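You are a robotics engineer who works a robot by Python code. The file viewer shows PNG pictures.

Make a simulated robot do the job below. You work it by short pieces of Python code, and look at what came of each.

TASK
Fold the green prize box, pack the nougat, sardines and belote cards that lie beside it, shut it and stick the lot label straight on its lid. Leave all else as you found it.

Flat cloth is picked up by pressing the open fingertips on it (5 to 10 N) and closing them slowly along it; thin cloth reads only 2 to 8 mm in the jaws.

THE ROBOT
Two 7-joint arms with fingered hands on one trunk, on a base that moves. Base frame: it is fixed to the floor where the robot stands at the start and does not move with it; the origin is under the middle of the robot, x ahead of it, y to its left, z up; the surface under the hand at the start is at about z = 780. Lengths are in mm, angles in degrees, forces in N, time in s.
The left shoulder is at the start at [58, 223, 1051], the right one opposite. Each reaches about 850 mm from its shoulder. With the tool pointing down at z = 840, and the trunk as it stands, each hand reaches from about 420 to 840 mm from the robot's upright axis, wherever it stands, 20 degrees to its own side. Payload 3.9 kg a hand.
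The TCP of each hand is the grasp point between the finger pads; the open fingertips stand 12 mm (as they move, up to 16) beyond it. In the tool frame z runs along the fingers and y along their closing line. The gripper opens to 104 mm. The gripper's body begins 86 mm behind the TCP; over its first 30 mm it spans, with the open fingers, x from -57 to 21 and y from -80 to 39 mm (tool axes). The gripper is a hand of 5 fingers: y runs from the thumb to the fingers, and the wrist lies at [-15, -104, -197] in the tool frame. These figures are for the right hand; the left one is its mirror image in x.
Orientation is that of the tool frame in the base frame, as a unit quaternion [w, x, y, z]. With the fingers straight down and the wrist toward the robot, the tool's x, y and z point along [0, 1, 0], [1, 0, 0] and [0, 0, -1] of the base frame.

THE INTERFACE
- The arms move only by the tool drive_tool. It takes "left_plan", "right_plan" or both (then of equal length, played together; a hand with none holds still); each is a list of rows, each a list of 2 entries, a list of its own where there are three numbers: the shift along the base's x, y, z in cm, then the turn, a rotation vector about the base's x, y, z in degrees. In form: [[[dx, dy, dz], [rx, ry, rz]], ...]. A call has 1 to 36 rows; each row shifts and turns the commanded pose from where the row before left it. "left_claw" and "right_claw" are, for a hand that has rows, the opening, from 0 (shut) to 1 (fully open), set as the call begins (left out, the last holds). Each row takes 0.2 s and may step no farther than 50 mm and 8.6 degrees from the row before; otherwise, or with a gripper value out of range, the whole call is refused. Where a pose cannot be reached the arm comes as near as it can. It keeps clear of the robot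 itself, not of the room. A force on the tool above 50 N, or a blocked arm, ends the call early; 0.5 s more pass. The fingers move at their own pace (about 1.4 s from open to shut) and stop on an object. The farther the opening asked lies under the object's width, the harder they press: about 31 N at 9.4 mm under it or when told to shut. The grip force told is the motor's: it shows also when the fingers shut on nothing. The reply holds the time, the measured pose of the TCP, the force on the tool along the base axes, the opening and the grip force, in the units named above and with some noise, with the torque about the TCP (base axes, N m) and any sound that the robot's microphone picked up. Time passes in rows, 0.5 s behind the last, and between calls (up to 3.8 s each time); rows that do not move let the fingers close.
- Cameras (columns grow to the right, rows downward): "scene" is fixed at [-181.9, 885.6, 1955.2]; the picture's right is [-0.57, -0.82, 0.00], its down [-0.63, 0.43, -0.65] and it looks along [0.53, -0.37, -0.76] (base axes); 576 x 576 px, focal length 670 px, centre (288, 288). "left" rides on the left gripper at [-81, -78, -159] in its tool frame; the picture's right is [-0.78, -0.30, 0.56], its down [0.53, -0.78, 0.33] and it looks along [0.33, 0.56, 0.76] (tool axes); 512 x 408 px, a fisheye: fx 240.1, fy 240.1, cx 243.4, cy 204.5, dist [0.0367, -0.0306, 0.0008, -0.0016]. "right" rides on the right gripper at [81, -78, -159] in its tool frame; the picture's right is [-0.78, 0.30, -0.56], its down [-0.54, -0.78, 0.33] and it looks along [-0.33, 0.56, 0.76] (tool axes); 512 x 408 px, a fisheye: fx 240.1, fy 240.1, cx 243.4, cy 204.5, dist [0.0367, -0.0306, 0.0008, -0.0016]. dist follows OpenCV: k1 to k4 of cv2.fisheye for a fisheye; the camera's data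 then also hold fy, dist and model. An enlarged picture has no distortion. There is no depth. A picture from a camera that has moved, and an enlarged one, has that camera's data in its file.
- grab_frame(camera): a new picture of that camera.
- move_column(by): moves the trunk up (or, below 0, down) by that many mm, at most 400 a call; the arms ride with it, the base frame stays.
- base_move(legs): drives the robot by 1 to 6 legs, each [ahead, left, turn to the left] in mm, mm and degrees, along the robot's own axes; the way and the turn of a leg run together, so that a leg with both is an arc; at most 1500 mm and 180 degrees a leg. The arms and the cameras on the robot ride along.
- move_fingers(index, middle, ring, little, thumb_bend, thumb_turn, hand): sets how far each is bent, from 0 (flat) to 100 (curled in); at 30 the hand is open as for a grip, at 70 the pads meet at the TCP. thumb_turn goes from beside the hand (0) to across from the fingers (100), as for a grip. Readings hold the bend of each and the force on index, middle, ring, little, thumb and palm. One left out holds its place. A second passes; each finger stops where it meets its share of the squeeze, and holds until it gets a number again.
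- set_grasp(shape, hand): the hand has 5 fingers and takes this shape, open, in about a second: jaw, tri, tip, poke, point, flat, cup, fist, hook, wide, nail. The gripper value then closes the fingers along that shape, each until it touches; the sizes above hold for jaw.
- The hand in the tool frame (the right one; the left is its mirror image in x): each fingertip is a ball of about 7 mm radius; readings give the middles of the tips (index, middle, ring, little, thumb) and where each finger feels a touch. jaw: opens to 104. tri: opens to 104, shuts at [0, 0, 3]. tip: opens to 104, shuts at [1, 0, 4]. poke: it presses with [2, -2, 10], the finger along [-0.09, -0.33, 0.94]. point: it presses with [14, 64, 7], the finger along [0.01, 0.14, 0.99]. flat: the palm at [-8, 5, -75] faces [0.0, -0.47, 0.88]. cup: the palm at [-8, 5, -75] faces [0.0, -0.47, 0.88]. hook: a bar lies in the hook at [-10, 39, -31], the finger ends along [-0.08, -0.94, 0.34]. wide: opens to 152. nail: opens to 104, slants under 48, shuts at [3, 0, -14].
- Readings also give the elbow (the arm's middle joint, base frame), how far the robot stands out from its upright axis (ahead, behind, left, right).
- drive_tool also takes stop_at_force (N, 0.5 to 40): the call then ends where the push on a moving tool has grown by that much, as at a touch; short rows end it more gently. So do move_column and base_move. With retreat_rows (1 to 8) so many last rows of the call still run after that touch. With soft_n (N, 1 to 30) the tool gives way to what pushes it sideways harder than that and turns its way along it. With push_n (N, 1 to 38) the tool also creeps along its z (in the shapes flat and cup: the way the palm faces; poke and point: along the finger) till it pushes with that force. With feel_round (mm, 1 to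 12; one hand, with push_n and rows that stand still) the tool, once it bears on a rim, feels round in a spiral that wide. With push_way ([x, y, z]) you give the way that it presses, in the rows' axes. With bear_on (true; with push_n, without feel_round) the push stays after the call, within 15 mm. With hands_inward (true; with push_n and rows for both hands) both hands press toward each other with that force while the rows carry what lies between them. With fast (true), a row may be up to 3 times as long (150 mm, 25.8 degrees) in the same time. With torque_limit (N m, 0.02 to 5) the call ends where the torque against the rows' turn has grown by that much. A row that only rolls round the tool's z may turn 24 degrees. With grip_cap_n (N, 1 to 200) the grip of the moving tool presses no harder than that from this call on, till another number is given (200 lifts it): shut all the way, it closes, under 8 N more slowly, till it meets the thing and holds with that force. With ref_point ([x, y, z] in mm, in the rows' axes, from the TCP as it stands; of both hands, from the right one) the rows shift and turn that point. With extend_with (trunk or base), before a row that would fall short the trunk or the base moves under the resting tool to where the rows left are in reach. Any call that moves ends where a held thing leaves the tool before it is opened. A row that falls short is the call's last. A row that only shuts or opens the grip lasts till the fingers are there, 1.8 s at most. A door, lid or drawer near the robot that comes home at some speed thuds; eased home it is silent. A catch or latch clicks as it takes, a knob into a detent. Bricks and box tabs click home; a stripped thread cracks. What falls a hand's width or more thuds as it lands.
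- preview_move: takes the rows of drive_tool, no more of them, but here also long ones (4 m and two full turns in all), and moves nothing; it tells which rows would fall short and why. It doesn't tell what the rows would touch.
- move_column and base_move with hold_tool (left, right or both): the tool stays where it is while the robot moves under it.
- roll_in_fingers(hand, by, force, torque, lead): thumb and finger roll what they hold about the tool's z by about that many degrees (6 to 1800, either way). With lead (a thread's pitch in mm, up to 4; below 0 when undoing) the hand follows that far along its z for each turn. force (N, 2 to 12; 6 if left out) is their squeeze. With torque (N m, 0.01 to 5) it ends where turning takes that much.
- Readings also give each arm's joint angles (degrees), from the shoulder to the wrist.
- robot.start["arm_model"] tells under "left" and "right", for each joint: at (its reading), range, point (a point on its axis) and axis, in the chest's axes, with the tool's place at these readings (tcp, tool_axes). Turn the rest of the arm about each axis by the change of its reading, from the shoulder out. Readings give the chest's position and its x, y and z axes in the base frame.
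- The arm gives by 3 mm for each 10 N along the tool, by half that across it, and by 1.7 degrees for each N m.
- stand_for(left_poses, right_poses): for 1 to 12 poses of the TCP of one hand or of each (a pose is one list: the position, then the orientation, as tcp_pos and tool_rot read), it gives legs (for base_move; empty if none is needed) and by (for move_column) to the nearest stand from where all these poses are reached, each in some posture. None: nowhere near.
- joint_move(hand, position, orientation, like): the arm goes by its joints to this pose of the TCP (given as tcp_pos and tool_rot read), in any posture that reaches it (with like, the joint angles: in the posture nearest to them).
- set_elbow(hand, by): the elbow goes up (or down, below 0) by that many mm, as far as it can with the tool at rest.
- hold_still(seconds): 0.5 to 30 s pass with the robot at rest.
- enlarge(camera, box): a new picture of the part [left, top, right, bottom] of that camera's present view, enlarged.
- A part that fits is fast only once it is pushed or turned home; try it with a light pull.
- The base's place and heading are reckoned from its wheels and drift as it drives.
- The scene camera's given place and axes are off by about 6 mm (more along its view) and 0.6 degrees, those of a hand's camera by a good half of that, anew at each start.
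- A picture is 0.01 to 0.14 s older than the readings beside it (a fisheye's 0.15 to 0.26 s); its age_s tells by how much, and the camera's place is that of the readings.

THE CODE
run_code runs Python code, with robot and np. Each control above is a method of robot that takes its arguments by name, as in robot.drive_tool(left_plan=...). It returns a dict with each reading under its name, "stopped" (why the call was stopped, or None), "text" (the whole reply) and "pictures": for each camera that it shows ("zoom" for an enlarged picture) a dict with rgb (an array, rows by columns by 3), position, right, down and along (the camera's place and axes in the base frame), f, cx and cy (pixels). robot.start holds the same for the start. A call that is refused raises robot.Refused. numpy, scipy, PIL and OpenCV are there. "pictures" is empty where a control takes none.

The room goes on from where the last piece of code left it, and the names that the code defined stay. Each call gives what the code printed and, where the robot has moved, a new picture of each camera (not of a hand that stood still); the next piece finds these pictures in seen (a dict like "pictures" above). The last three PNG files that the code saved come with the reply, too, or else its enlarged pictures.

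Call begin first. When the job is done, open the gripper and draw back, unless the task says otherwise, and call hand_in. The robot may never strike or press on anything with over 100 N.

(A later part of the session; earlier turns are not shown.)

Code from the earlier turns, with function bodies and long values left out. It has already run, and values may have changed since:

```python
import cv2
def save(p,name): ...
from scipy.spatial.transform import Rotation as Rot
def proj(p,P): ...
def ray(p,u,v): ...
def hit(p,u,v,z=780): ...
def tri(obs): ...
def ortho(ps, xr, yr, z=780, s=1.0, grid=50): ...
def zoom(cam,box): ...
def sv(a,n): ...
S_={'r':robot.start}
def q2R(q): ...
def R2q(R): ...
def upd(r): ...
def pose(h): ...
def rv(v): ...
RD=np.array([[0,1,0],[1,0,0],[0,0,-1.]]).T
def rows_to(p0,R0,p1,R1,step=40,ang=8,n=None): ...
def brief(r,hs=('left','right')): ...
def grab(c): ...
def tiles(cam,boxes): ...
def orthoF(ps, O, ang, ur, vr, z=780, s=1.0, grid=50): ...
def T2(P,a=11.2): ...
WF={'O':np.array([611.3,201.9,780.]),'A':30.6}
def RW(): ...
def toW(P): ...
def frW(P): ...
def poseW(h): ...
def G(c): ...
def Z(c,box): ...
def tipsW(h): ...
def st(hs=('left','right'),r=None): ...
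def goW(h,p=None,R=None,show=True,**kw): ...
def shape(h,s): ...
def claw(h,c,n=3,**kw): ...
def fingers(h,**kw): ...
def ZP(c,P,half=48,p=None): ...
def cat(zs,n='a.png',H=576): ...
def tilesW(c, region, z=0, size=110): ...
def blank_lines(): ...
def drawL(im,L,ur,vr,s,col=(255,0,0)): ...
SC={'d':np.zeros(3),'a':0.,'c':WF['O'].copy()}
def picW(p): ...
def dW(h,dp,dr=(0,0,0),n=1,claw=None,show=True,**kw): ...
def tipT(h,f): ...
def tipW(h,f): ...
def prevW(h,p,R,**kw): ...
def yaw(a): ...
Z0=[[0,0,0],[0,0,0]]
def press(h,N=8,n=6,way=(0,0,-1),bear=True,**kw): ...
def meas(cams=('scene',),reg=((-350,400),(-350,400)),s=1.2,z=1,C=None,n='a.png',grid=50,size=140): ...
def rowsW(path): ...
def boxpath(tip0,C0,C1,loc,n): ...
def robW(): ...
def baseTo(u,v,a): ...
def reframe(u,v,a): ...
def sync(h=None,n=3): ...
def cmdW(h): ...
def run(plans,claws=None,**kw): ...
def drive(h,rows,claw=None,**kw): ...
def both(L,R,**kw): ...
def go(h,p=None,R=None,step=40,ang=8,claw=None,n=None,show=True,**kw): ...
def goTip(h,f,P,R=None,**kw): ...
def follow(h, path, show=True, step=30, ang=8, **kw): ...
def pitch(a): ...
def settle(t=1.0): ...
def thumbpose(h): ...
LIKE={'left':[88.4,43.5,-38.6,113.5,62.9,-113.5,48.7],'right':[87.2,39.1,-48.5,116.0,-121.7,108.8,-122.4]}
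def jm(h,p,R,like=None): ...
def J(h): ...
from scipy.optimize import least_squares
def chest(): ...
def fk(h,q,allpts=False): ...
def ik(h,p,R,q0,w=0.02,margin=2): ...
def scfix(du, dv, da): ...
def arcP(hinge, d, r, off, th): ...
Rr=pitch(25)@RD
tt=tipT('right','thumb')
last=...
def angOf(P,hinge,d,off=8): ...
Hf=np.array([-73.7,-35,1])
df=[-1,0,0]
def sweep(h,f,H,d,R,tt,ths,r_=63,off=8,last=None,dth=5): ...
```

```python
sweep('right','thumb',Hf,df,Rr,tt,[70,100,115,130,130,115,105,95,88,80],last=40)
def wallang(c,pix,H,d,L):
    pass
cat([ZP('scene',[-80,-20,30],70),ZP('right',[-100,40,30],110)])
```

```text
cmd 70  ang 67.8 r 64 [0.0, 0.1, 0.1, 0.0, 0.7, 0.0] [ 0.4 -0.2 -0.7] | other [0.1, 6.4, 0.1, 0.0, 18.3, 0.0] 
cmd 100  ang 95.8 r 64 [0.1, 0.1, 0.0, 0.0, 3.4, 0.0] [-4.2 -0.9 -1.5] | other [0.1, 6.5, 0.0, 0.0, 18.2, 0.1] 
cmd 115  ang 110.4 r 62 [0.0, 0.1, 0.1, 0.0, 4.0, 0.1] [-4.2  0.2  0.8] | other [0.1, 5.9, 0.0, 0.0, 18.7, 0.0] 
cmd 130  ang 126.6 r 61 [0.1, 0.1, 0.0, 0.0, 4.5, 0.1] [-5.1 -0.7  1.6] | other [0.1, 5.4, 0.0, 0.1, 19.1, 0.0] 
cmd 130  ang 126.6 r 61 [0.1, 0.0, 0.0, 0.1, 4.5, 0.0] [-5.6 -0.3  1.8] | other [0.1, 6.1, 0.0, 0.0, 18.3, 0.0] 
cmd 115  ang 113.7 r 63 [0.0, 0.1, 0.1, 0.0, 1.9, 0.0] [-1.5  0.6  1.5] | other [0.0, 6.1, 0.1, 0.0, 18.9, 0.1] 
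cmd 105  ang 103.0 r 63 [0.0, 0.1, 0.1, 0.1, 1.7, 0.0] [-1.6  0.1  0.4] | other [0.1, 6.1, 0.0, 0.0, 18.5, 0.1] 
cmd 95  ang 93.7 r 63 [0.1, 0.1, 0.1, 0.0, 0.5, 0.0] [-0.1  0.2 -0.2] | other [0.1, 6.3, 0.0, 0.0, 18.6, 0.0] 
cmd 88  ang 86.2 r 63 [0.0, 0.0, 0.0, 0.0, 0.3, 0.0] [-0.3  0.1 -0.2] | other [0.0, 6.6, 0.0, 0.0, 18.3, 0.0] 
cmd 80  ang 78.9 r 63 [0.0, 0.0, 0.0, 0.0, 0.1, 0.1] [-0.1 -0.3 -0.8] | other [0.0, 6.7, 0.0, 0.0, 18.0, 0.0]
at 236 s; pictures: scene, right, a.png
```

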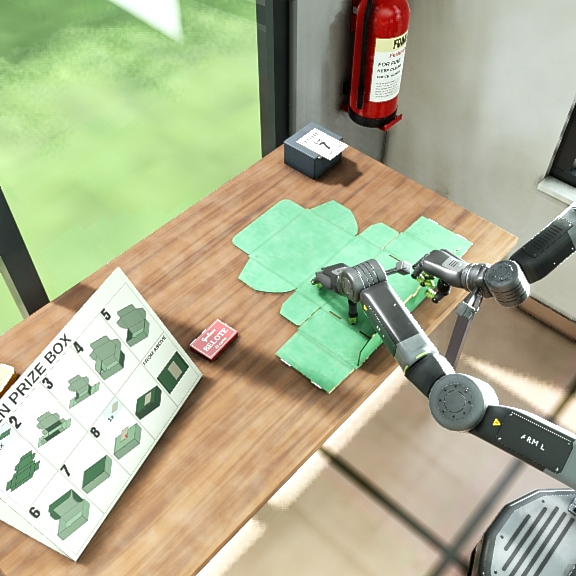

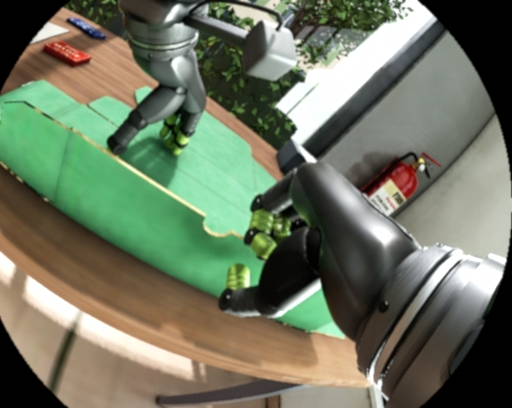

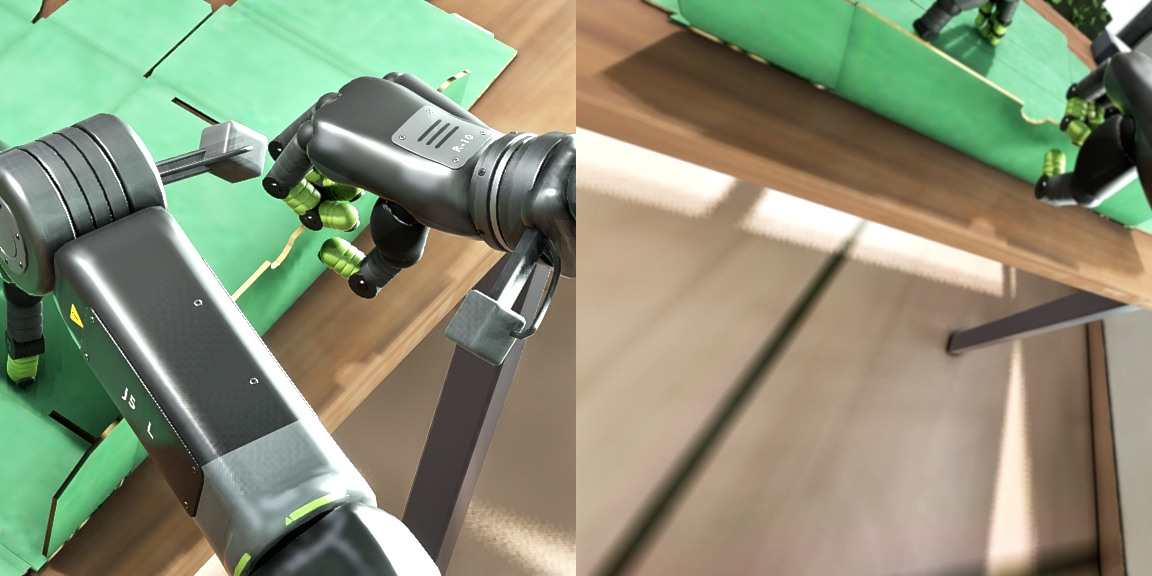

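```python
BX=dict(u=4.,v=-1.,a=1.3,F=84.,B=0.,L=0.,T=0.,EFL=0.,EFR=0.,EBL=0.,EBR=0.,SL=0.,SR=0.,RL=0.,RR=0.,IL=0.,IR=0.,FL=0.,FR=0.,z=1.,tilt=0.,roll=0.)
def hingeT(p,axis,deg):
    R=rv(np.array(axis,float)*deg); T=np.eye(4); T[:3,:3]=R; T[:3,3]=np.array(p,float)-R@np.array(p,float); return T
def panels(b=None):
    b=b or BX
    T0=np.eye(4); T0[:3,:3]=yaw(b['a'])@pitch(b['tilt'])@rv([b['roll'],0,0]); T0[:3,3]=[b['u'],b['v'],b['z']]
    P={}
    P['base']=(T0,[(-78.5,-120),(-78.5,120),(78.5,120),(78.5,-120)])
    TF=T0@hingeT([-78.5,0,0],[0,1,0],b['F']); P['F']=(TF,[(-78.5,-117.5),(-155,-117.5),(-155,-10),(-145,0),(-155,10),(-155,117.5),(-78.5,117.5)])
    TB=T0@hingeT([78.5,0,0],[0,-1,0],b['B']); P['B']=(TB,[(78.5,-117.5),(155,-117.5),(155,117.5),(78.5,117.5)])
    TL=TB@hingeT([155,0,0],[0,-1,0],b['L']); P['L']=(TL,[(155,-109),(308,-109),(308,109),(155,109)])
    TT=TL@hingeT([308,0,0],[0,-1,0],b['T']); P['T']=(TT,[(308,-104),(360,-104),(373,-98),(379,-85),(379,85),(373,98),(360,104),(308,104)])
    for n,s in (('L',1),('R',-1)):
        P['EF'+n]=(TF@hingeT([0,117.5*s,0],[s,0,0],b['EF'+n]),[(-153,117.5*s),(-150,166*s),(-137,191*s),(-86,191*s),(-82,187*s),(-82,117.5*s)])
        P['EB'+n]=(TB@hingeT([0,117.5*s,0],[s,0,0],b['EB'+n]),[(153,117.5*s),(150,166*s),(137,191*s),(86,191*s),(82,187*s),(82,117.5*s)])
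        TS=T0@hingeT([0,120*s,0],[s,0,0],b['S'+n]); P['S'+n]=(TS,[(-80,120*s),(-80,197*s),(80,197*s),(80,120*s)])
        TR=TS@hingeT([0,197*s,0],[s,0,0],b['R'+n]); P['R'+n]=(TR,[(-76,197*s),(-76,204*s),(76,204*s),(76,197*s)])
        P['I'+n]=(TR@hingeT([0,204*s,0],[s,0,0],b['I'+n]),[(-76,204*s),(-73,278*s),(-56,278*s),(-55,281*s),(-29,281*s),(-28,278*s),(28,278*s),(29,281*s),(55,281*s),(56,278*s),(73,278*s),(76,204*s)])
        P['F'+n]=(TL@hingeT([0,109*s,0],[s,0,0],b['F'+n]),[(301,109*s),(278,177*s),(222,177*s),(190,158*s),(170,140*s),(160,123*s),(157,109*s)])
        for k,u0 in enumerate((26,-57)): P['slot%s%d'%(n,k)]=(T0,[(u0,111.5*s),(u0+31,111.5*s),(u0+31,115.5*s),(u0,115.5*s)])
    return P
def bp(name,u,v,w=0,b=None):
    T=panels(b)[name][0]; return (T@np.array([u,v,w,1.]))[:3]
def overlay(z,b=None,col=(255,0,0),only=None):
    im=np.ascontiguousarray(z['rgb']).copy()
    for n,(T,pts) in panels(b).items():
        if only and n not in only: continue
        Q=np.array([(T@np.array([u,v,0,1.]))[:3] for u,v in pts+[pts[0]]])
        Q=np.concatenate([np.linspace(a,c,8) for a,c in zip(Q[:-1],Q[1:])])
        uv=proj(z,Q)-0.5
        for a,c in zip(uv[:-1],uv[1:]):
            if abs(a).max()<3000 and abs(c).max()<3000: cv2.line(im,tuple(np.round(a*16).astype(int).tolist()),tuple(np.round(c*16).astype(int).tolist()),col,1,cv2.LINE_AA,4)
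    return im
def fit(obs,keys,apply=True):
    # obs: (picture,u_px,v_px,panel,u,v)
    x0=np.array([BX[k] for k in keys])
    def f(x):
        b=dict(BX); b.update(zip(keys,x)); P=panels(b); o=[]
        for z,a,c,n,u,v in obs:
            X=(P[n][0]@np.array([u,v,0,1.]))[:3]; o+=list(np.cross(X-z['position'],ray(z,a,c)))
        return np.r_[o,1e-3*(x-x0)]
    s=least_squares(f,x0); res=np.linalg.norm(s.fun[:3*len(obs)].reshape(-1,3),axis=1)
    print(dict(zip(keys,s.x.round(1).tolist())),'res',res.round(1))
    if apply: BX.update(zip(keys,s.x.tolist()))
goTip('right','thumb',[-190,-60,110],Rr)
za=ZP('scene',[-80,-20,30],90); settle(20); zb=ZP('scene',[-80,-20,30],90)
cat([overlay(za),overlay(zb)],H=800)
```

```text
t=239.5 stop=None
  r p=[-160.0, -62.0, 107.3] rot=[-0.0, -25.1, 0.1] F=[-0.7, 0.9, -0.1] op=17.5 ff=[0.0, 0.0, 0.0, 0.0, 0.0, 0.1]
at 260 s; pictures: scene, right, a.png
```

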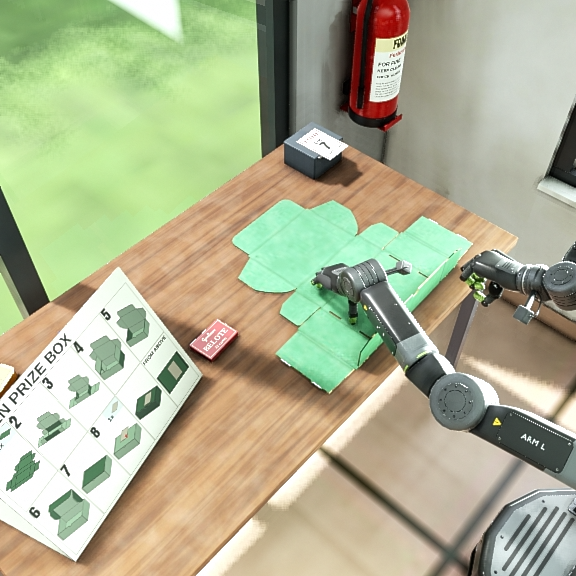

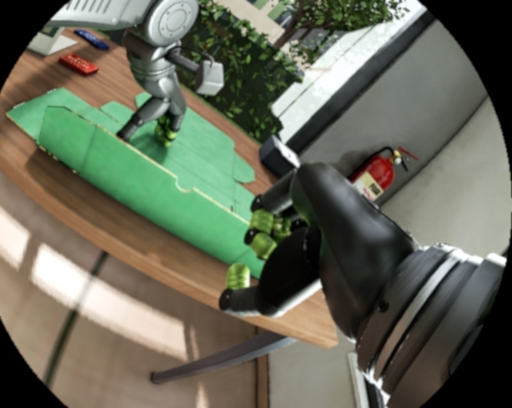

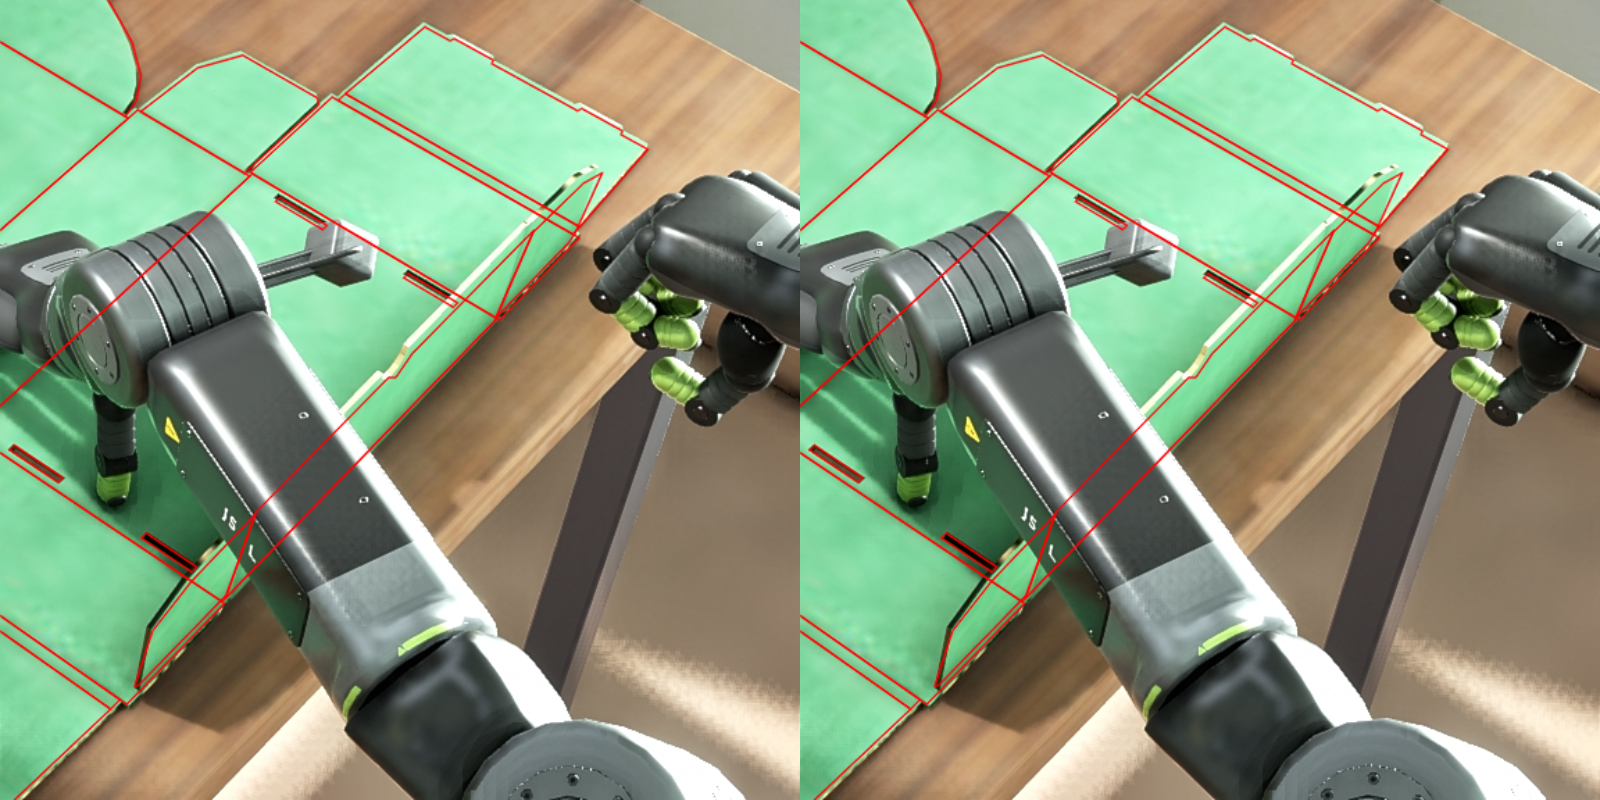

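```python
BX['F']=86
goW('right',[-150,-230,170],RD)
shape('right','fist'); settle(0.5); print(S_['r']['right_bend'],S_['r']['right_fingertips'])
fingers('right',index=0); settle(2.0); print(S_['r']['right_bend'],S_['r']['right_fingertips'])
def toolview(h,c='scene',x=0,half=55):
    p,R=poseW(h); z=ZP(c,p+R@np.array([0,20,-60]),half)
    q=dict(z); M=np.array([-R[:,2],-R[:,1]*1,R[:,0]]).T   # image up = -z, image left = -y... 
    q['position']=M.T@(z['position']-p)
    for k in ('right','down','along'): q[k]=M.T@z[k]
    return ortho(q,(-30,200),(-130,130),z=x,s=3,grid=20)
goW('right',[-150,-200,170],yaw(-15)@rv([40,0,0])@RD); J('right')
sv(toolview('right',x=10),'a.png')
```

```text
t=263.3 stop=None
  r p=[-151.0, -231.1, 170.2] rot=[0.1, -0.1, -0.1] F=[0.2, -0.9, -0.4] op=17.5 ff=[0.1, 0.0, 0.0, 0.0, 0.0, 0.1]
[100.0, 100.0, 100.0, 100.0, 86.0, 84.0] [[5.6, -5.1, -56.9], [-9.5, -7.0, -57.1], [-25.3, -9.9, -62.8], [-36.8, -9.9, -67.9], [19.9, 18.4, -20.9]]
[25.0, 100.0, 100.0, 100.0, 86.0, 86.0] [[9.0, 70.2, -13.1], [-9.5, -7.0, -57.1], [-25.3, -9.9, -62.8], [-36.8, -9.9, -67.9], [19.1, 18.2, -19.5]]
t=270.8 stop=None
  r p=[-151.0, -201.6, 167.7] rot=[39.9, -5.4, -14.3] F=[1.0, -0.6, -0.4] op=63.3 ff=[0.0, 0.1, 0.0, 0.0, 0.0, 0.1]
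  j right [121.7, 66.0, -110.1, 115.9, -110.2, 40.2, -88.7] elbow [-500. -520.  325.]
at 271 s; pictures: scene, right, a.png
```

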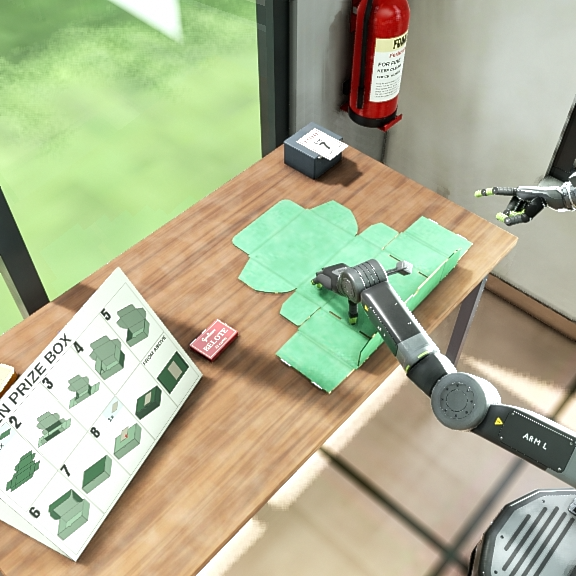

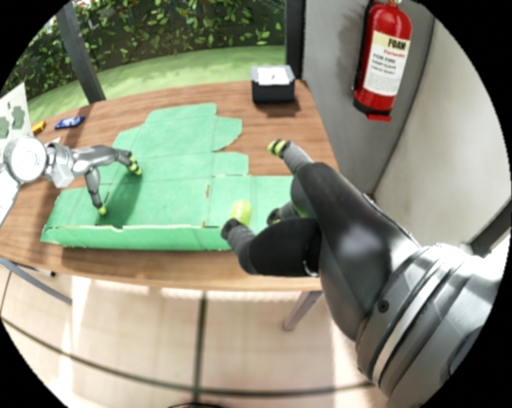

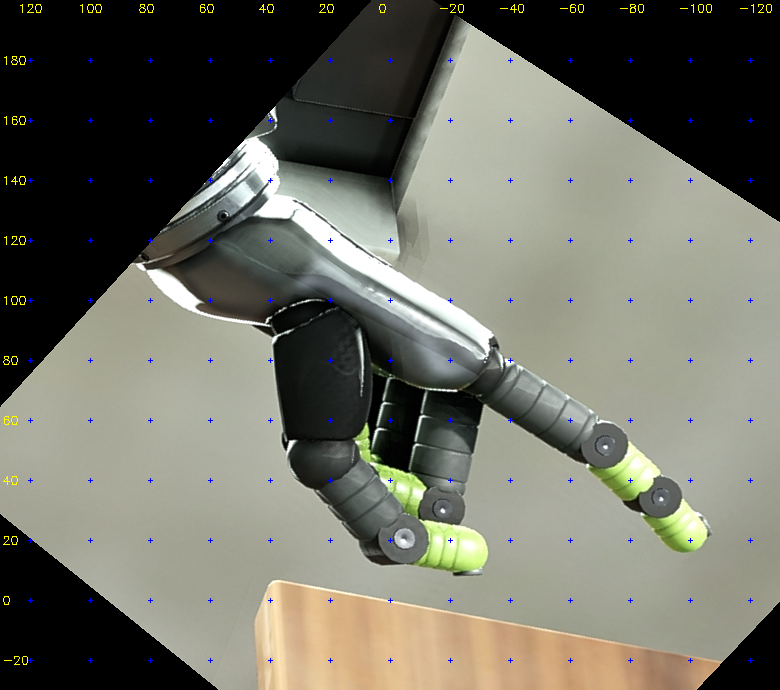

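```python
def rodpose(h):
    shape(h,'poke'); fingers(h,index=0)
    for i in range(6):
        if S_['r'][h+'_bend'][0]<2: break
        settle(1.0)
    print(h,S_['r'][h+'_bend'],S_['r'][h+'_fingertips'])
def cpt(pan,key,th,u,v,w=-8.5,**kw):
    b=dict(BX); b[key]=th; b.update(kw); return bp(pan,u,v,w,b)
def angM(pan,key,P,w=-8.5,th0=0):
    def f(x):
        b=dict(BX); b[key]=x[0]; T=panels(b)[pan][0]; return [(np.linalg.inv(T)@np.r_[P,1])[2]-w]
    x=least_squares(f,[th0]).x[0]; b=dict(BX); b[key]=x
    return x,(np.linalg.inv(panels(b)[pan][0])@np.r_[P,1])[:2]
def sweepM(h,f,pan,key,uv,ths,Rf,last,w=-8.5,dth=6,tt=None,**kw):
    tt=tipT(h,f) if tt is None else tt
    for th in ths:
        ts=np.linspace(last,th,max(2,int(abs(th-last)/dth)+1))[1:]; last=th
        path=[]
        for t in ts:
            R=Rf(t) if callable(Rf) else Rf; c=uv(t) if callable(uv) else uv
            path.append((cpt(pan,key,t,*c,w)-R@tt,R))
        r=follow(h,path,show=False,**kw)
        a,c=angM(pan,key,tipW(h,f),w,th); o='left' if h=='right' else 'right'
        print('cmd %d ang %.1f at %s'%(th,a,c.round()),r[h+'_finger forces'],(RW().T@np.array(r[h+'_wrist_force'])).round(1),'| o',r[o+'_finger forces'],r['stopped'] or '',[r[k] for k in r if 'sound' in k or 'heard' in k] or '')
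        if r['stopped']: break
    return r
rodpose('right')
Re=lambda t: yaw(55+35*np.clip(t,0,130)/130)@RD
goTip('right','index',cpt('EFR','EFR',-25,-118,-175)+[0,0,90],Re(0)); J('right')
goTip('right','index',cpt('EFR','EFR',-25,-118,-175),Re(0)); J('right')
cat([overlay(ZP('scene',[-80,-140,30],70)),overlay(ZP('right',[-80,-150,30],110))])
st()
```

```text
right [0.0, 93.0, 95.0, 96.0, 100.0, 100.0] [[11.5, 95.5, -22.9], [-8.9, -4.1, -47.2], [-24.8, -7.1, -54.5], [-36.4, -9.0, -60.9], [6.2, -3.0, -41.4]]
   (resync right e=29.2 ea=29.7) ['right hand out of reach, approached as far as the arm can: row 7 (row 7: joint 7 at its end (1 is at the shoulder); short by 6.0 mm and 6.0 degrees)']
t=281.1 stop=None
  r p=[-151.9, -235.1, 127.2] rot=[15.9, -2.4, 29.7] F=[0.3, -0.7, 0.6] op=85.5 ff=[0.2, 0.1, 0.0, 0.0, 0.1, 0.0]
  j right [104.9, 63.9, -92.3, 99.7, -78.0, 47.9, -172.3] elbow [-486. -514.  289.]
   (resync right e=111.0 ea=28.8) ['right hand out of reach, approached as far as the arm can: row 1 (row 1: joint 7 at its end (1 is at the shoulder); short by 26.0 mm and 7.0 degrees)']
t=281.9 stop=None
  r p=[-151.8, -236.3, 124.0] rot=[15.6, -1.8, 30.5] F=[-0.4, -0.2, -0.5] op=85.6 ff=[0.0, 0.0, 0.0, 0.0, 0.0, 0.0]
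  j right [94.5, 63.5, -78.8, 99.4, -82.0, 53.1, -172.5] elbow [-481. -511.  266.]
t=281.9 stop=None
  l p=[53.5, 78.2, 12.7] rot=[-0.3, -1.9, -25.0] F=[3.4, 0.7, 26.0] op=92.7 ff=[0.0, 6.7, 0.0, 0.0, 19.4, 0.0]
  r p=[-151.8, -236.3, 124.0] rot=[15.6, -1.8, 30.5] F=[-0.4, -0.2, -0.5] op=85.6 ff=[0.0, 0.0, 0.0, 0.0, 0.0, 0.0]
at 282 s; pictures: scene, right, a.png
```

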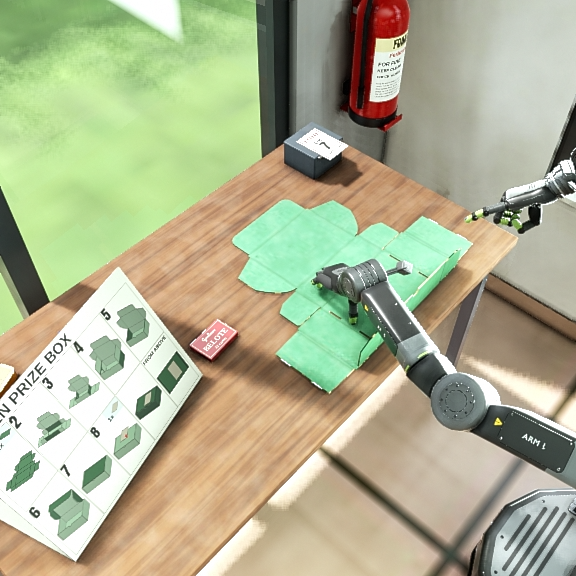

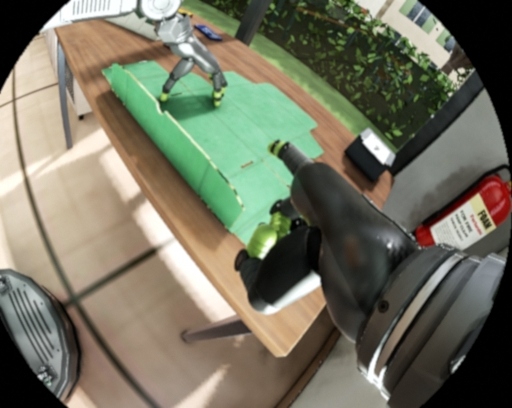

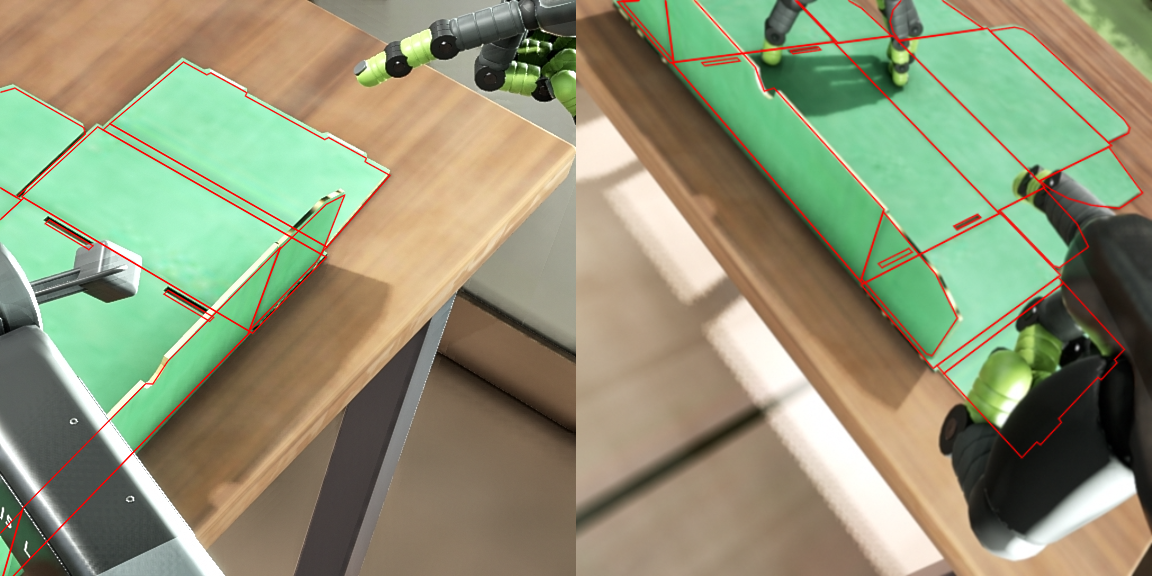

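```python
class Short(Exception): pass
_run=run
def run(plans,claws=None,check=True,**kw):
    if check and any(np.abs(np.array(r)).sum()>0 for r in plans.values()):
        t=robot.preview_move(**{h+'_plan':rows for h,rows in plans.items()})['text']
        if 'fall short' in t: raise Short(' | '.join(l for l in t.split('\n') if 'short' in l))
    return _run(plans,claws,**kw)
for q in ([95,55,-80,100,-85,10,-130],[95,55,-80,100,95,-15,50]):
    P,R=fk('right',q); print(P.round(),np.degrees(Rot.from_matrix(R@RD.T).as_rotvec()).round())
for q in ([95,55,-80,100,-85,10,-130],[95,55,-80,100,95,-15,50]):
    P,R=fk('right',q)
    try: jm('right',P,R,q)
    except robot.Refused as e: print('refused',e)
st()
```

```text
[ -91. -103.  278.] [ 64. -22.  13.]
[ -95. -103.  259.] [ 61. -18.  12.]
t=285.8 stop=None
  r p=[-91.0, -103.1, 278.9] rot=[64.7, -22.0, 13.3] F=[-0.3, 0.6, 0.6] op=85.5 ff=[0.0, 0.1, 0.0, 0.0, 0.0, 0.0]
  j [92.7, 55.1, -76.5, 100.6, -87.3, 11.5, -128.7] elbow [-442. -483.  254.]
t=290.8 stop=None
  r p=[-96.0, -106.0, 256.9] rot=[61.5, -17.7, 12.0] F=[0.3, 0.3, -0.1] op=85.5 ff=[0.1, 0.1, 0.1, 0.1, 0.0, 0.0]
  j [104.3, 55.9, -93.0, 100.6, 103.5, -9.1, 46.1] elbow [-444. -488.  293.]
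t=290.8 stop=None
  l p=[54.9, 77.7, 13.5] rot=[-0.3, -1.6, -25.0] F=[1.9, 1.4, 26.7] op=92.4 ff=[0.0, 6.7, 0.0, 0.0, 18.9, 0.0]
  r p=[-96.0, -106.0, 256.9] rot=[61.5, -17.7, 12.0] F=[0.3, 0.3, -0.1] op=85.5 ff=[0.1, 0.1, 0.1, 0.1, 0.0, 0.0]
at 291 s; pictures: scene, right
```

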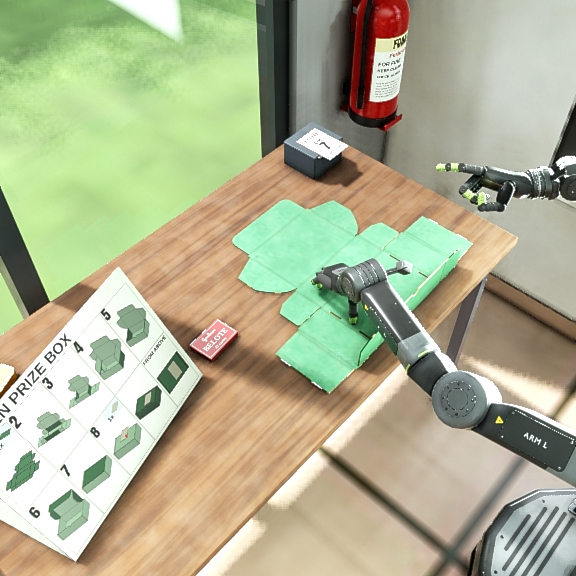

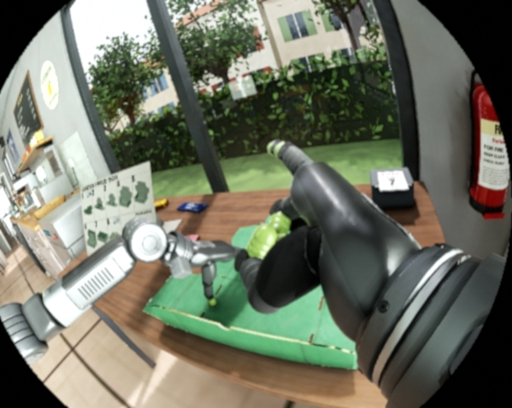

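```python
LIKE['right']=[87.2,39.1,-48.5,116.0,58.3,-108.8,57.6]
goTip('right','index',cpt('EFR','EFR',-25,-118,-175)+[0,0,110],Re(0)); J('right')
goTip('right','index',cpt('EFR','EFR',-25,-118,-175),Re(0)); J('right')
sweepM('right','index','EFR','EFR',(-118,-175),[0,15,30,45,60],Re,-25)
cat([overlay(ZP('scene',[-80,-140,30],70)),overlay(ZP('right',[-60,-150,30],90))])
```

```text
t=295.4 stop=None
  r p=[-150.9, -256.3, 124.0] rot=[0.1, 0.1, 55.1] F=[-0.1, 0.2, 1.0] op=85.5 ff=[0.0, 0.1, 0.0, 0.0, 0.0, 0.0]
  j right [98.6, 58.8, -80.8, 92.0, 104.2, -64.5, -23.8] elbow [-459. -496.  275.]
t=296.5 stop=None
  r p=[-149.9, -253.4, 15.6] rot=[0.1, 0.1, 55.0] F=[-1.3, 0.4, 0.1] op=85.5 ff=[0.0, 0.1, 0.0, 0.0, 0.0, 0.1]
  j right [89.2, 58.8, -85.9, 91.9, 101.1, -51.8, -28.0] elbow [-461. -496.  239.]
cmd 0 ang -0.6 at [-119. -174.] [0.0, 0.1, 0.0, 0.1, 0.0, 0.0] [-0.2  0.1 -0.4] | o [0.0, 6.5, 0.0, 0.0, 19.5, 0.0]  
cmd 15 ang 15.8 at [-120. -175.] [1.1, 0.1, 0.0, 0.0, 0.0, 0.0] [-1.  -0.2 -1.1] | o [0.0, 6.4, 0.0, 0.0, 19.5, 0.1]  
cmd 30 ang 30.0 at [-120. -178.] [1.4, 0.0, 0.0, 0.0, 0.0, 0.0] [-1.2 -0.1  0.2] | o [0.0, 6.9, 0.1, 0.1, 18.5, 0.0]  
cmd 45 ang 45.3 at [-120. -174.] [1.3, 0.0, 0.0, 0.0, 0.0, 0.0] [-0.4 -1.  -0.7] | o [0.0, 7.6, 0.0, 0.1, 17.7, 0.1]  
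cmd 60 ang 63.3 at [-126. -166.] [1.2, 0.1, 0.1, 0.0, 0.1, 0.0] [-0.9 -0.5 -0.8] | o [0.0, 7.1, 0.0, 0.0, 18.6, 0.1]
at 302 s; pictures: scene, right, a.png
```

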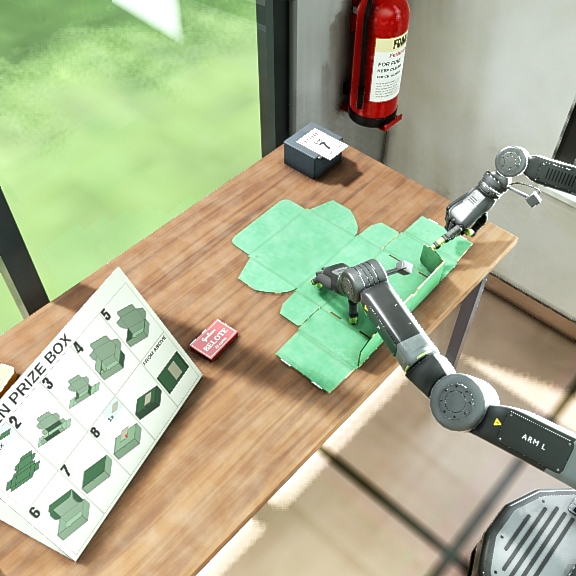

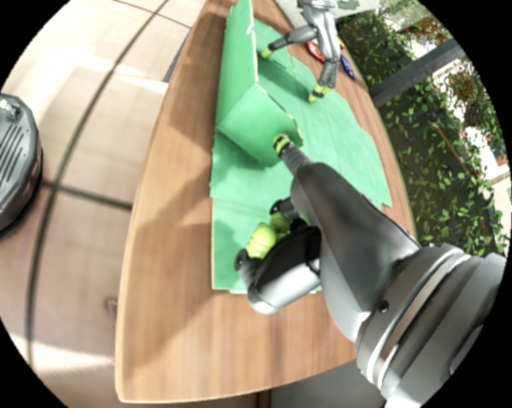

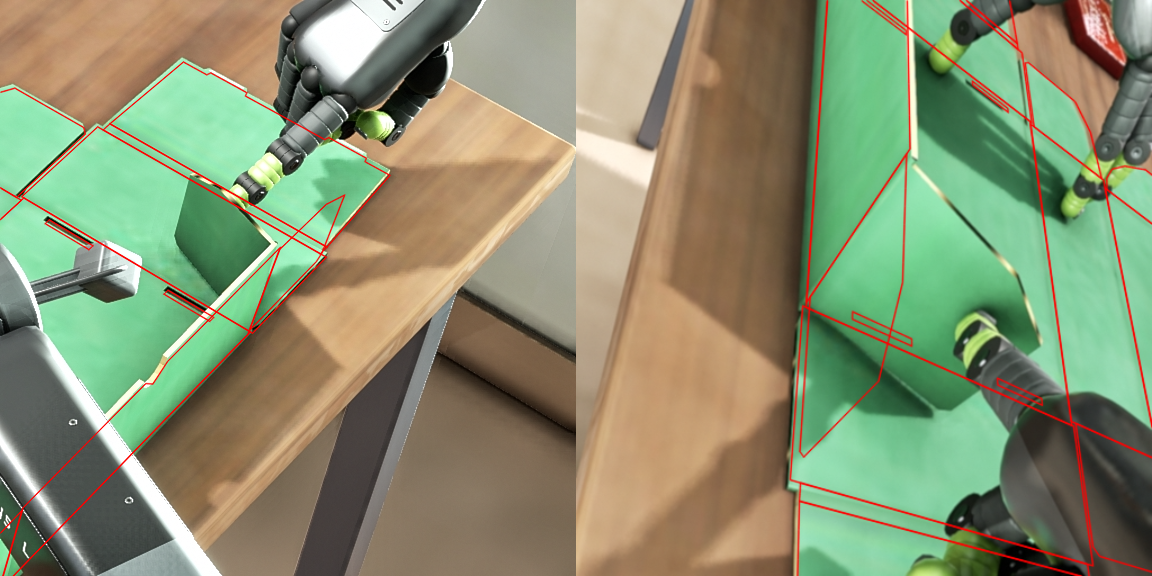

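```python
print(S_['r']['right_fingertips'][0],S_['r']['right_bend']); st('right'); print(cmdW('right')[0])
sweepM('right','index','EFR','EFR',(-118,-175),[80,100,120,132,110,95,85,70],Re,60)
dW('right',[0,-40,60],n=3)
BX['EFR']=90
cat([overlay(ZP('scene',[-40,-120,30],50)),overlay(ZP('right',[-40,-120,30],70))])
```

```text
[21.2, 101.6, -32.0] [0.0, 93.0, 95.0, 96.0, 100.0, 100.0]
t=302.1 stop=None
  r p=[-47.5, -251.8, 18.7] rot=[0.2, -0.3, 71.1] F=[-0.9, -0.5, -0.8] op=90.5 ff=[1.2, 0.1, 0.1, 0.0, 0.1, 0.0]
[ -48.33044247 -250.52264021   20.08094048]
cmd 80 ang 79.4 at [-119. -175.] [0.7, 0.0, 0.0, 0.0, 0.0, 0.0] [-0.4 -0.5  0.2] | o [0.1, 7.6, 0.0, 0.0, 18.4, 0.0]  
Traceback (most recent call last):
  File "code40", line 23, in sweepM
    r=follow(h,path,show=False,**kw)
  File "code28", line 46, in follow
    r=drive(h,rows[:36],**kw); rows=rows[36:]
  File "code28", line 27, in drive
    def drive(h,rows,claw=None,**kw): return run({h:rows},{h:claw},**kw)
                                             ~~~^^^^^^^^^^^^^^^^^^^^^^^^
  File "code41", line 7, in run
    if 'fall short' in t: raise Short(' | '.join(l for l in t.split('\n') if 'short' in l))
                          ^^^^^^^^^^^^^^^^^^^^^^^^^^^^^^^^^^^^^^^^^^^^^^^^^^^^^^^^^^^^^^^^^
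Short: right hand would fall short: row 1, 2, 3 (row 1: the arm is stretched; short by 5.0 mm and 1.0 degrees; the last pose is in reach with the trunk moved by -150.0 mm; with extend_with the robot looks for a place from which the rows are in reach)
at 306 s; pictures: scene, right
```

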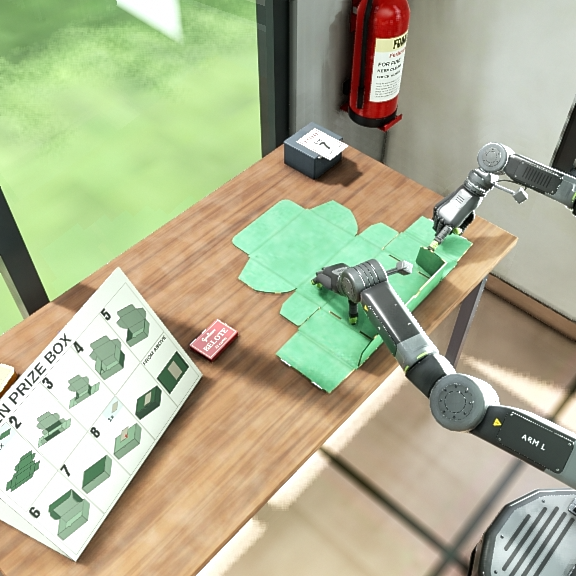

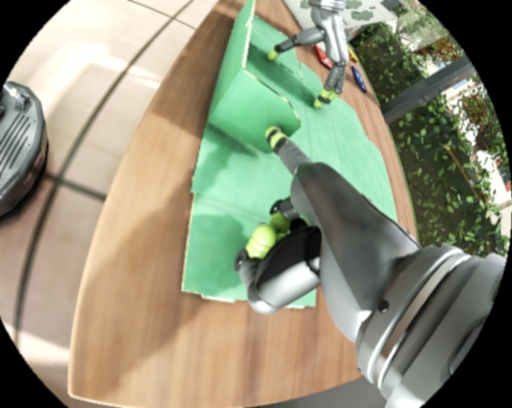

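```python
print(S_['r']['right_fingertips'][0],S_['r']['right_bend'],S_['r']['right_finger forces'])
dW('right',[-30,-50,20],n=3); print(S_['r']['right_fingertips'][0],S_['r']['right_bend'])
dW('right',[-30,0,100],n=3); print(S_['r']['right_fingertips'][0],S_['r']['right_bend'])
sync('left',1)
dW('left',[-30,20,150],n=5)
BX['EFR']=45
cat([overlay(ZP('scene',[-40,-120,30],50)),overlay(ZP('right',[-40,-120,30],70))])
```

```text
[21.9, 101.9, -32.4] [0.0, 93.0, 95.0, 96.0, 100.0, 100.0] [0.7, 0.0, 0.0, 0.0, 0.0, 0.0]
t=309.0 stop=None
  r p=[-53.4, -291.5, 32.4] rot=[-0.2, -0.3, 76.3] F=[0.0, 0.9, 0.5] op=86.3 ff=[0.1, 0.0, 0.0, 0.0, 0.0, 0.0]
[13.1, 95.9, -25.2] [0.0, 93.0, 95.0, 96.0, 100.0, 100.0]
t=310.2 stop=None
  r p=[-82.5, -289.7, 133.9] rot=[-0.1, -0.3, 76.3] F=[-0.2, 0.1, -0.8] op=85.5 ff=[0.0, 0.0, 0.0, 0.1, 0.0, 0.0]
[12.0, 95.7, -24.1] [0.0, 93.0, 95.0, 96.0, 100.0, 100.0]
   (resync left e=20.2 ea=0.5) []
t=313.0 stop=None
  l p=[22.9, 100.6, 143.6] rot=[-0.5, -1.8, -24.9] F=[-0.2, -0.2, -0.1] op=101.3 ff=[0.0, 0.1, 0.0, 0.0, 0.1, 0.1]
at 313 s; pictures: scene, right, left, a.png
```

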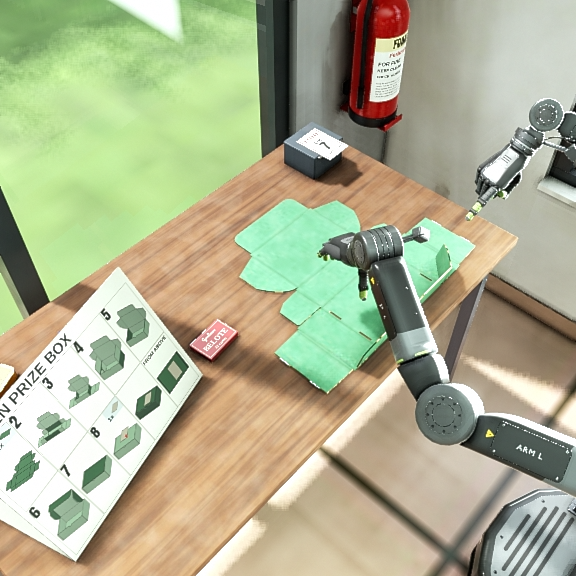

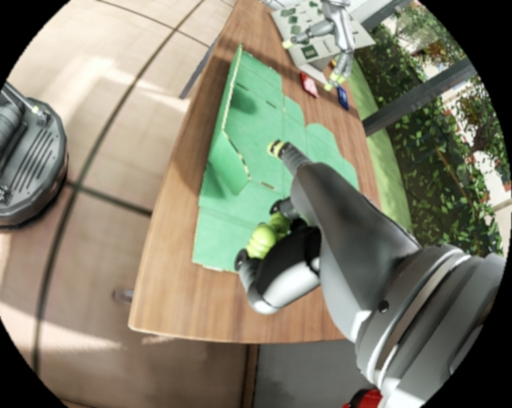

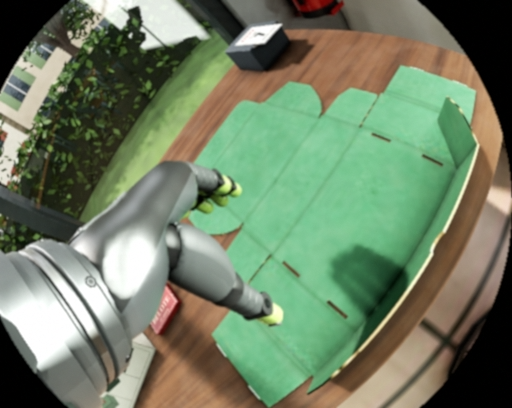

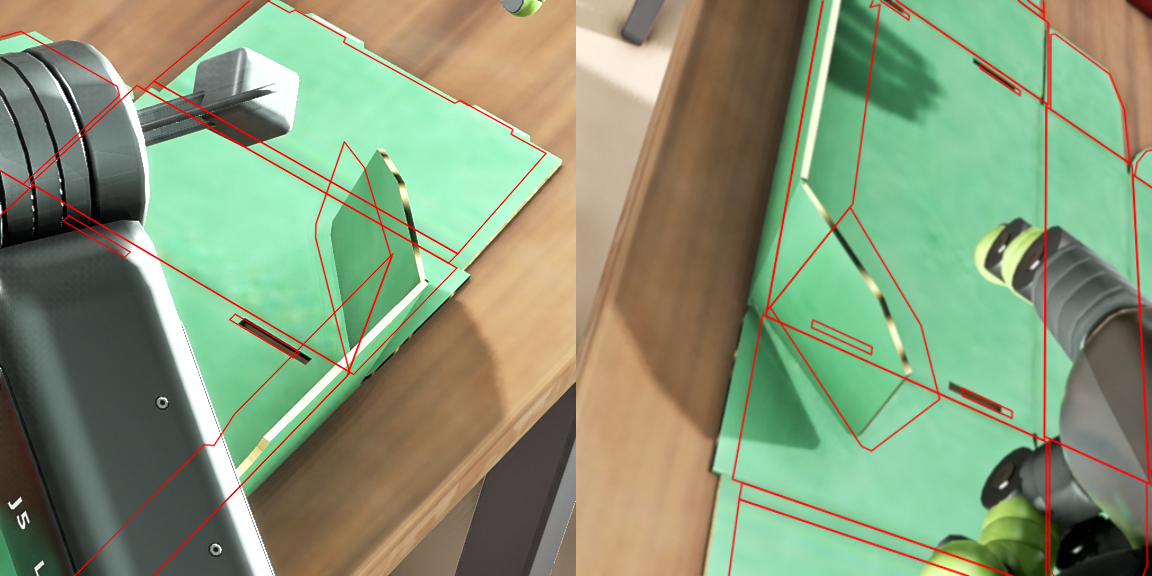

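```python
zs=ZP('scene',[-40,-120,30],50); zr=ZP('right',[-40,-120,30],70)
fit([(zs,426,282,'F',-155,-117.5),(zr,805-576,179,'F',-155,-117.5),(zs,383,149,'EFR',-137,-191),(zr,908-576,373,'EFR',-137,-191),(zs,561,160,'IR',-73,-278),(zs,468,274,'SR',-80,-197),(zr,713-576,470,'SR',-80,-197),(zs,241,321,'base',-26,-113.5),(zs,309,360,'base',-57,-113.5)],['u','v','a','F','EFR'])
R=yaw(20)@pitch(-12)@RD
goTip('right','index',[-60,-340,60],R); print(tipsW('right').round())
dW('right',[0,0,-35],n=3)
dW('right',[0,0,-25],n=12,stop_at_force=1); print(S_['r']['right_fingertips'][0],tipW('right','index'))
for N in (1,3,5):
    press('right',N,n=8,bear=False); print(S_['r']['right_fingertips'][0],tipW('right','index').round(1))
dW('right',[0,0,40],n=3); print(S_['r']['right_fingertips'][0])
```

```text
{'u': 1.2, 'v': -7.0, 'a': 1.5, 'F': 80.3, 'EFR': 44.3} res [ 8.7  3.3  5.8 10.9  5.2  4.7 13.9  4.2  4.1]
t=315.8 stop=None
  r p=[-149.7, -383.6, 57.6] rot=[-2.0, 11.7, 19.8] F=[-0.2, -0.2, 0.3] op=85.4 ff=[0.1, 0.0, 0.1, 0.0, 0.0, 0.1]
[[ -61. -339.   62.]
 [-141. -390.  105.]
 [-137. -406.  112.]
 [-134. -417.  119.]
 [-147. -376.   99.]]
t=316.9 stop=None
  r p=[-150.5, -385.1, 22.7] rot=[-2.0, 11.7, 19.9] F=[-0.1, -0.4, -0.7] op=85.4 ff=[0.0, 0.0, 0.0, 0.0, 0.0, 0.0]
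t=319.9 stop=stopped in row 12 (right hand): the force on the tool changed by as much as was asked; the commanded pose now lies on the row's line, as far along as the tool got
  r p=[-149.4, -384.2, 2.6] rot=[-1.8, 11.7, 19.8] F=[0.3, -0.2, 0.5] op=86.3 ff=[1.0, 0.1, 0.0, 0.1, 0.0, 0.0]
[12.2, 96.7, -24.9] [ -59.69605794 -338.87104647    7.29870703]
t=322.0 stop=None
  r p=[-149.5, -384.1, 2.3] rot=[-1.8, 11.5, 19.9] F=[0.0, 0.1, 1.9] op=85.5 ff=[2.0, 0.0, 0.0, 0.1, 0.0, 0.0]
[12.2, 95.3, -24.3] [ -61.3 -339.1    7. ]
t=324.1 stop=None
  r p=[-147.9, -383.6, 1.2] rot=[-1.9, 11.1, 19.9] F=[0.8, 0.2, 3.8] op=84.8 ff=[3.4, 0.0, 0.1, 0.0, 0.1, 0.0]
[10.8, 95.2, -22.4] [ -59.8 -340.     4.6]
t=326.3 stop=None
  r p=[-148.8, -385.7, -2.4] rot=[-1.9, 11.2, 19.8] F=[-0.1, 0.1, 3.7] op=87.2 ff=[3.8, 0.0, 0.1, 0.0, 0.0, 0.1]
[13.4, 98.4, -26.8] [ -57.7 -338.6    4.6]
t=327.4 stop=None
  r p=[-149.6, -385.3, 35.6] rot=[-2.1, 11.5, 19.8] F=[0.1, 0.2, -0.4] op=85.5 ff=[0.0, 0.0, 0.1, 0.1, 0.1, 0.0]
[12.0, 95.8, -23.5]
at 327 s; pictures: scene, right, 482_zoom.png, 484_zoom.png
```

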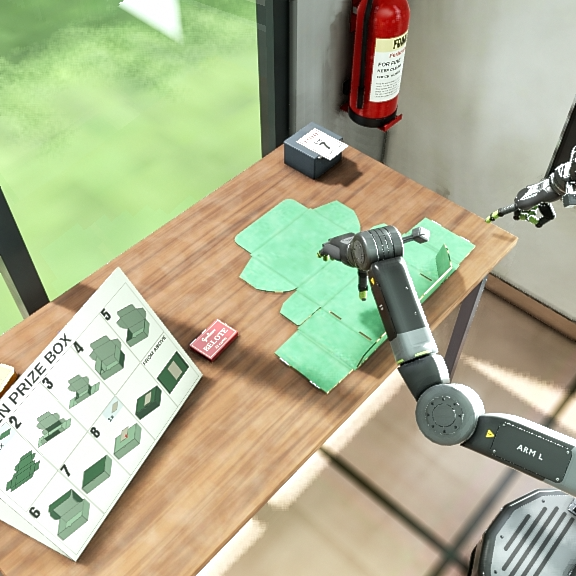

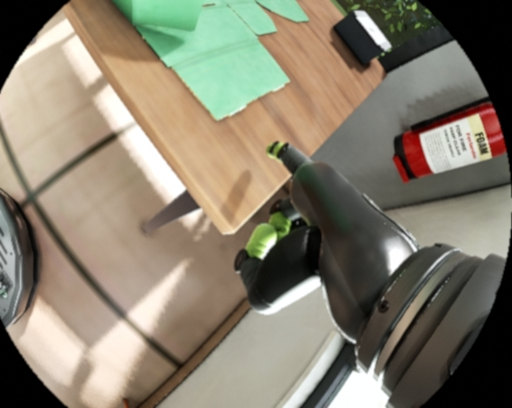

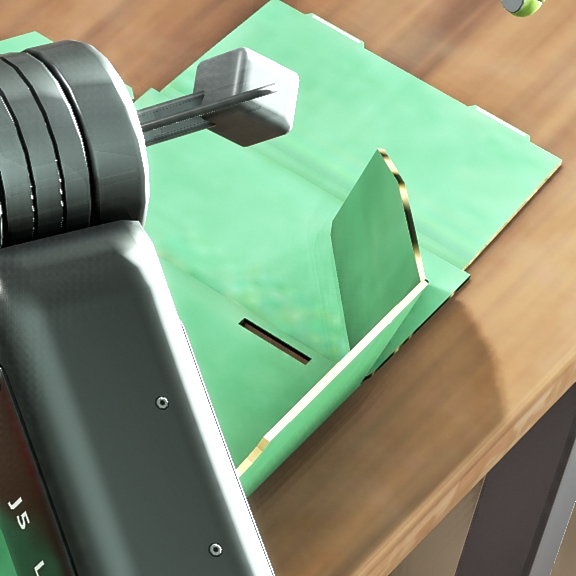

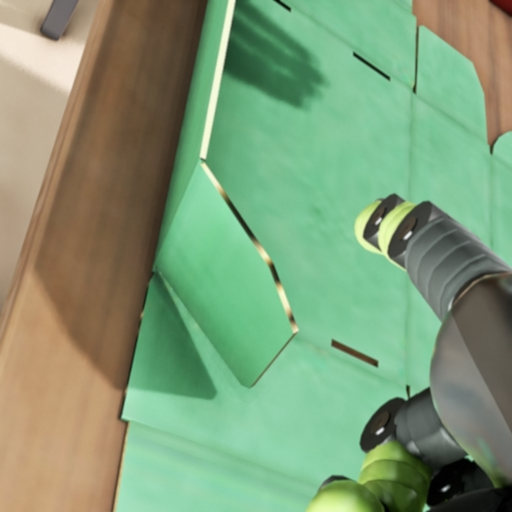

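```python
def big(z,H=576):
    k=H/z['rgb'].shape[0]; q=dict(z)
    q['rgb']=cv2.resize(z['rgb'],(int(round(z['rgb'].shape[1]*k)),H),interpolation=cv2.INTER_CUBIC)
    for key in ('f','cx','cy','fy'):
        if key in q: q[key]=q[key]*k
    return q
_ZP=ZP
def ZP(c,P,half=48,p=None,H=576): return big(_ZP(c,P,half,p),H)
zr=big(zr)
fit([(zs,426,282,'F',-155,-117.5),(zr,805-576,179,'F',-155,-117.5),(zs,383,149,'EFR',-137,-191),(zr,908-576,373,'EFR',-137,-191),(zs,561,160,'IR',-73,-278),(zs,468,274,'SR',-80,-197),(zr,713-576,470,'SR',-80,-197),(zs,241,321,'base',-26,-113.5),(zs,309,360,'base',-57,-113.5)],['u','v','a','F','EFR'])
dW('right',[0,30,130],n=4)
shape('right','jaw')
goW('right',[-110,-160,200],RD); goW('left',[-130,200,200],RD)
def look(spec,n='a.png',ov=True,H=576):
    global ZZ
    ZZ=[ZP(c,P,half,H=H) for c,P,half in spec]
    cat([overlay(z) if ov else z for z in ZZ],n,H)
look([('scene',[0,0,30],100),('left',[-40,0,30],100),('right',[-40,0,30],100)])
```

```text
{'u': 1.2, 'v': -1.7, 'a': 0.3, 'F': 76.2, 'EFR': 44.5} res [1.3 0.9 0.9 1.5 1.4 1.2 1.9 1.  1.3]
t=328.6 stop=None
  r p=[-150.3, -354.1, 165.3] rot=[-2.1, 11.5, 19.8] F=[-0.6, 0.8, 0.6] op=85.9 ff=[0.0, 0.0, 0.0, 0.0, 0.0, 0.1]
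t=331.5 stop=None
  r p=[-109.9, -159.6, 198.7] rot=[-0.1, 1.0, 0.1] F=[0.7, -0.9, 0.3] op=95.3 ff=[0.0, 0.0, 0.0, 0.0, 0.0, 0.0]
t=333.7 stop=None
  l p=[-130.5, 199.2, 200.2] rot=[-0.0, -0.3, 0.1] F=[0.6, 0.5, 0.3] op=101.3 ff=[0.0, 0.1, 0.0, 0.0, 0.0, 0.1]
at 334 s; pictures: scene, right, left, a.png
```

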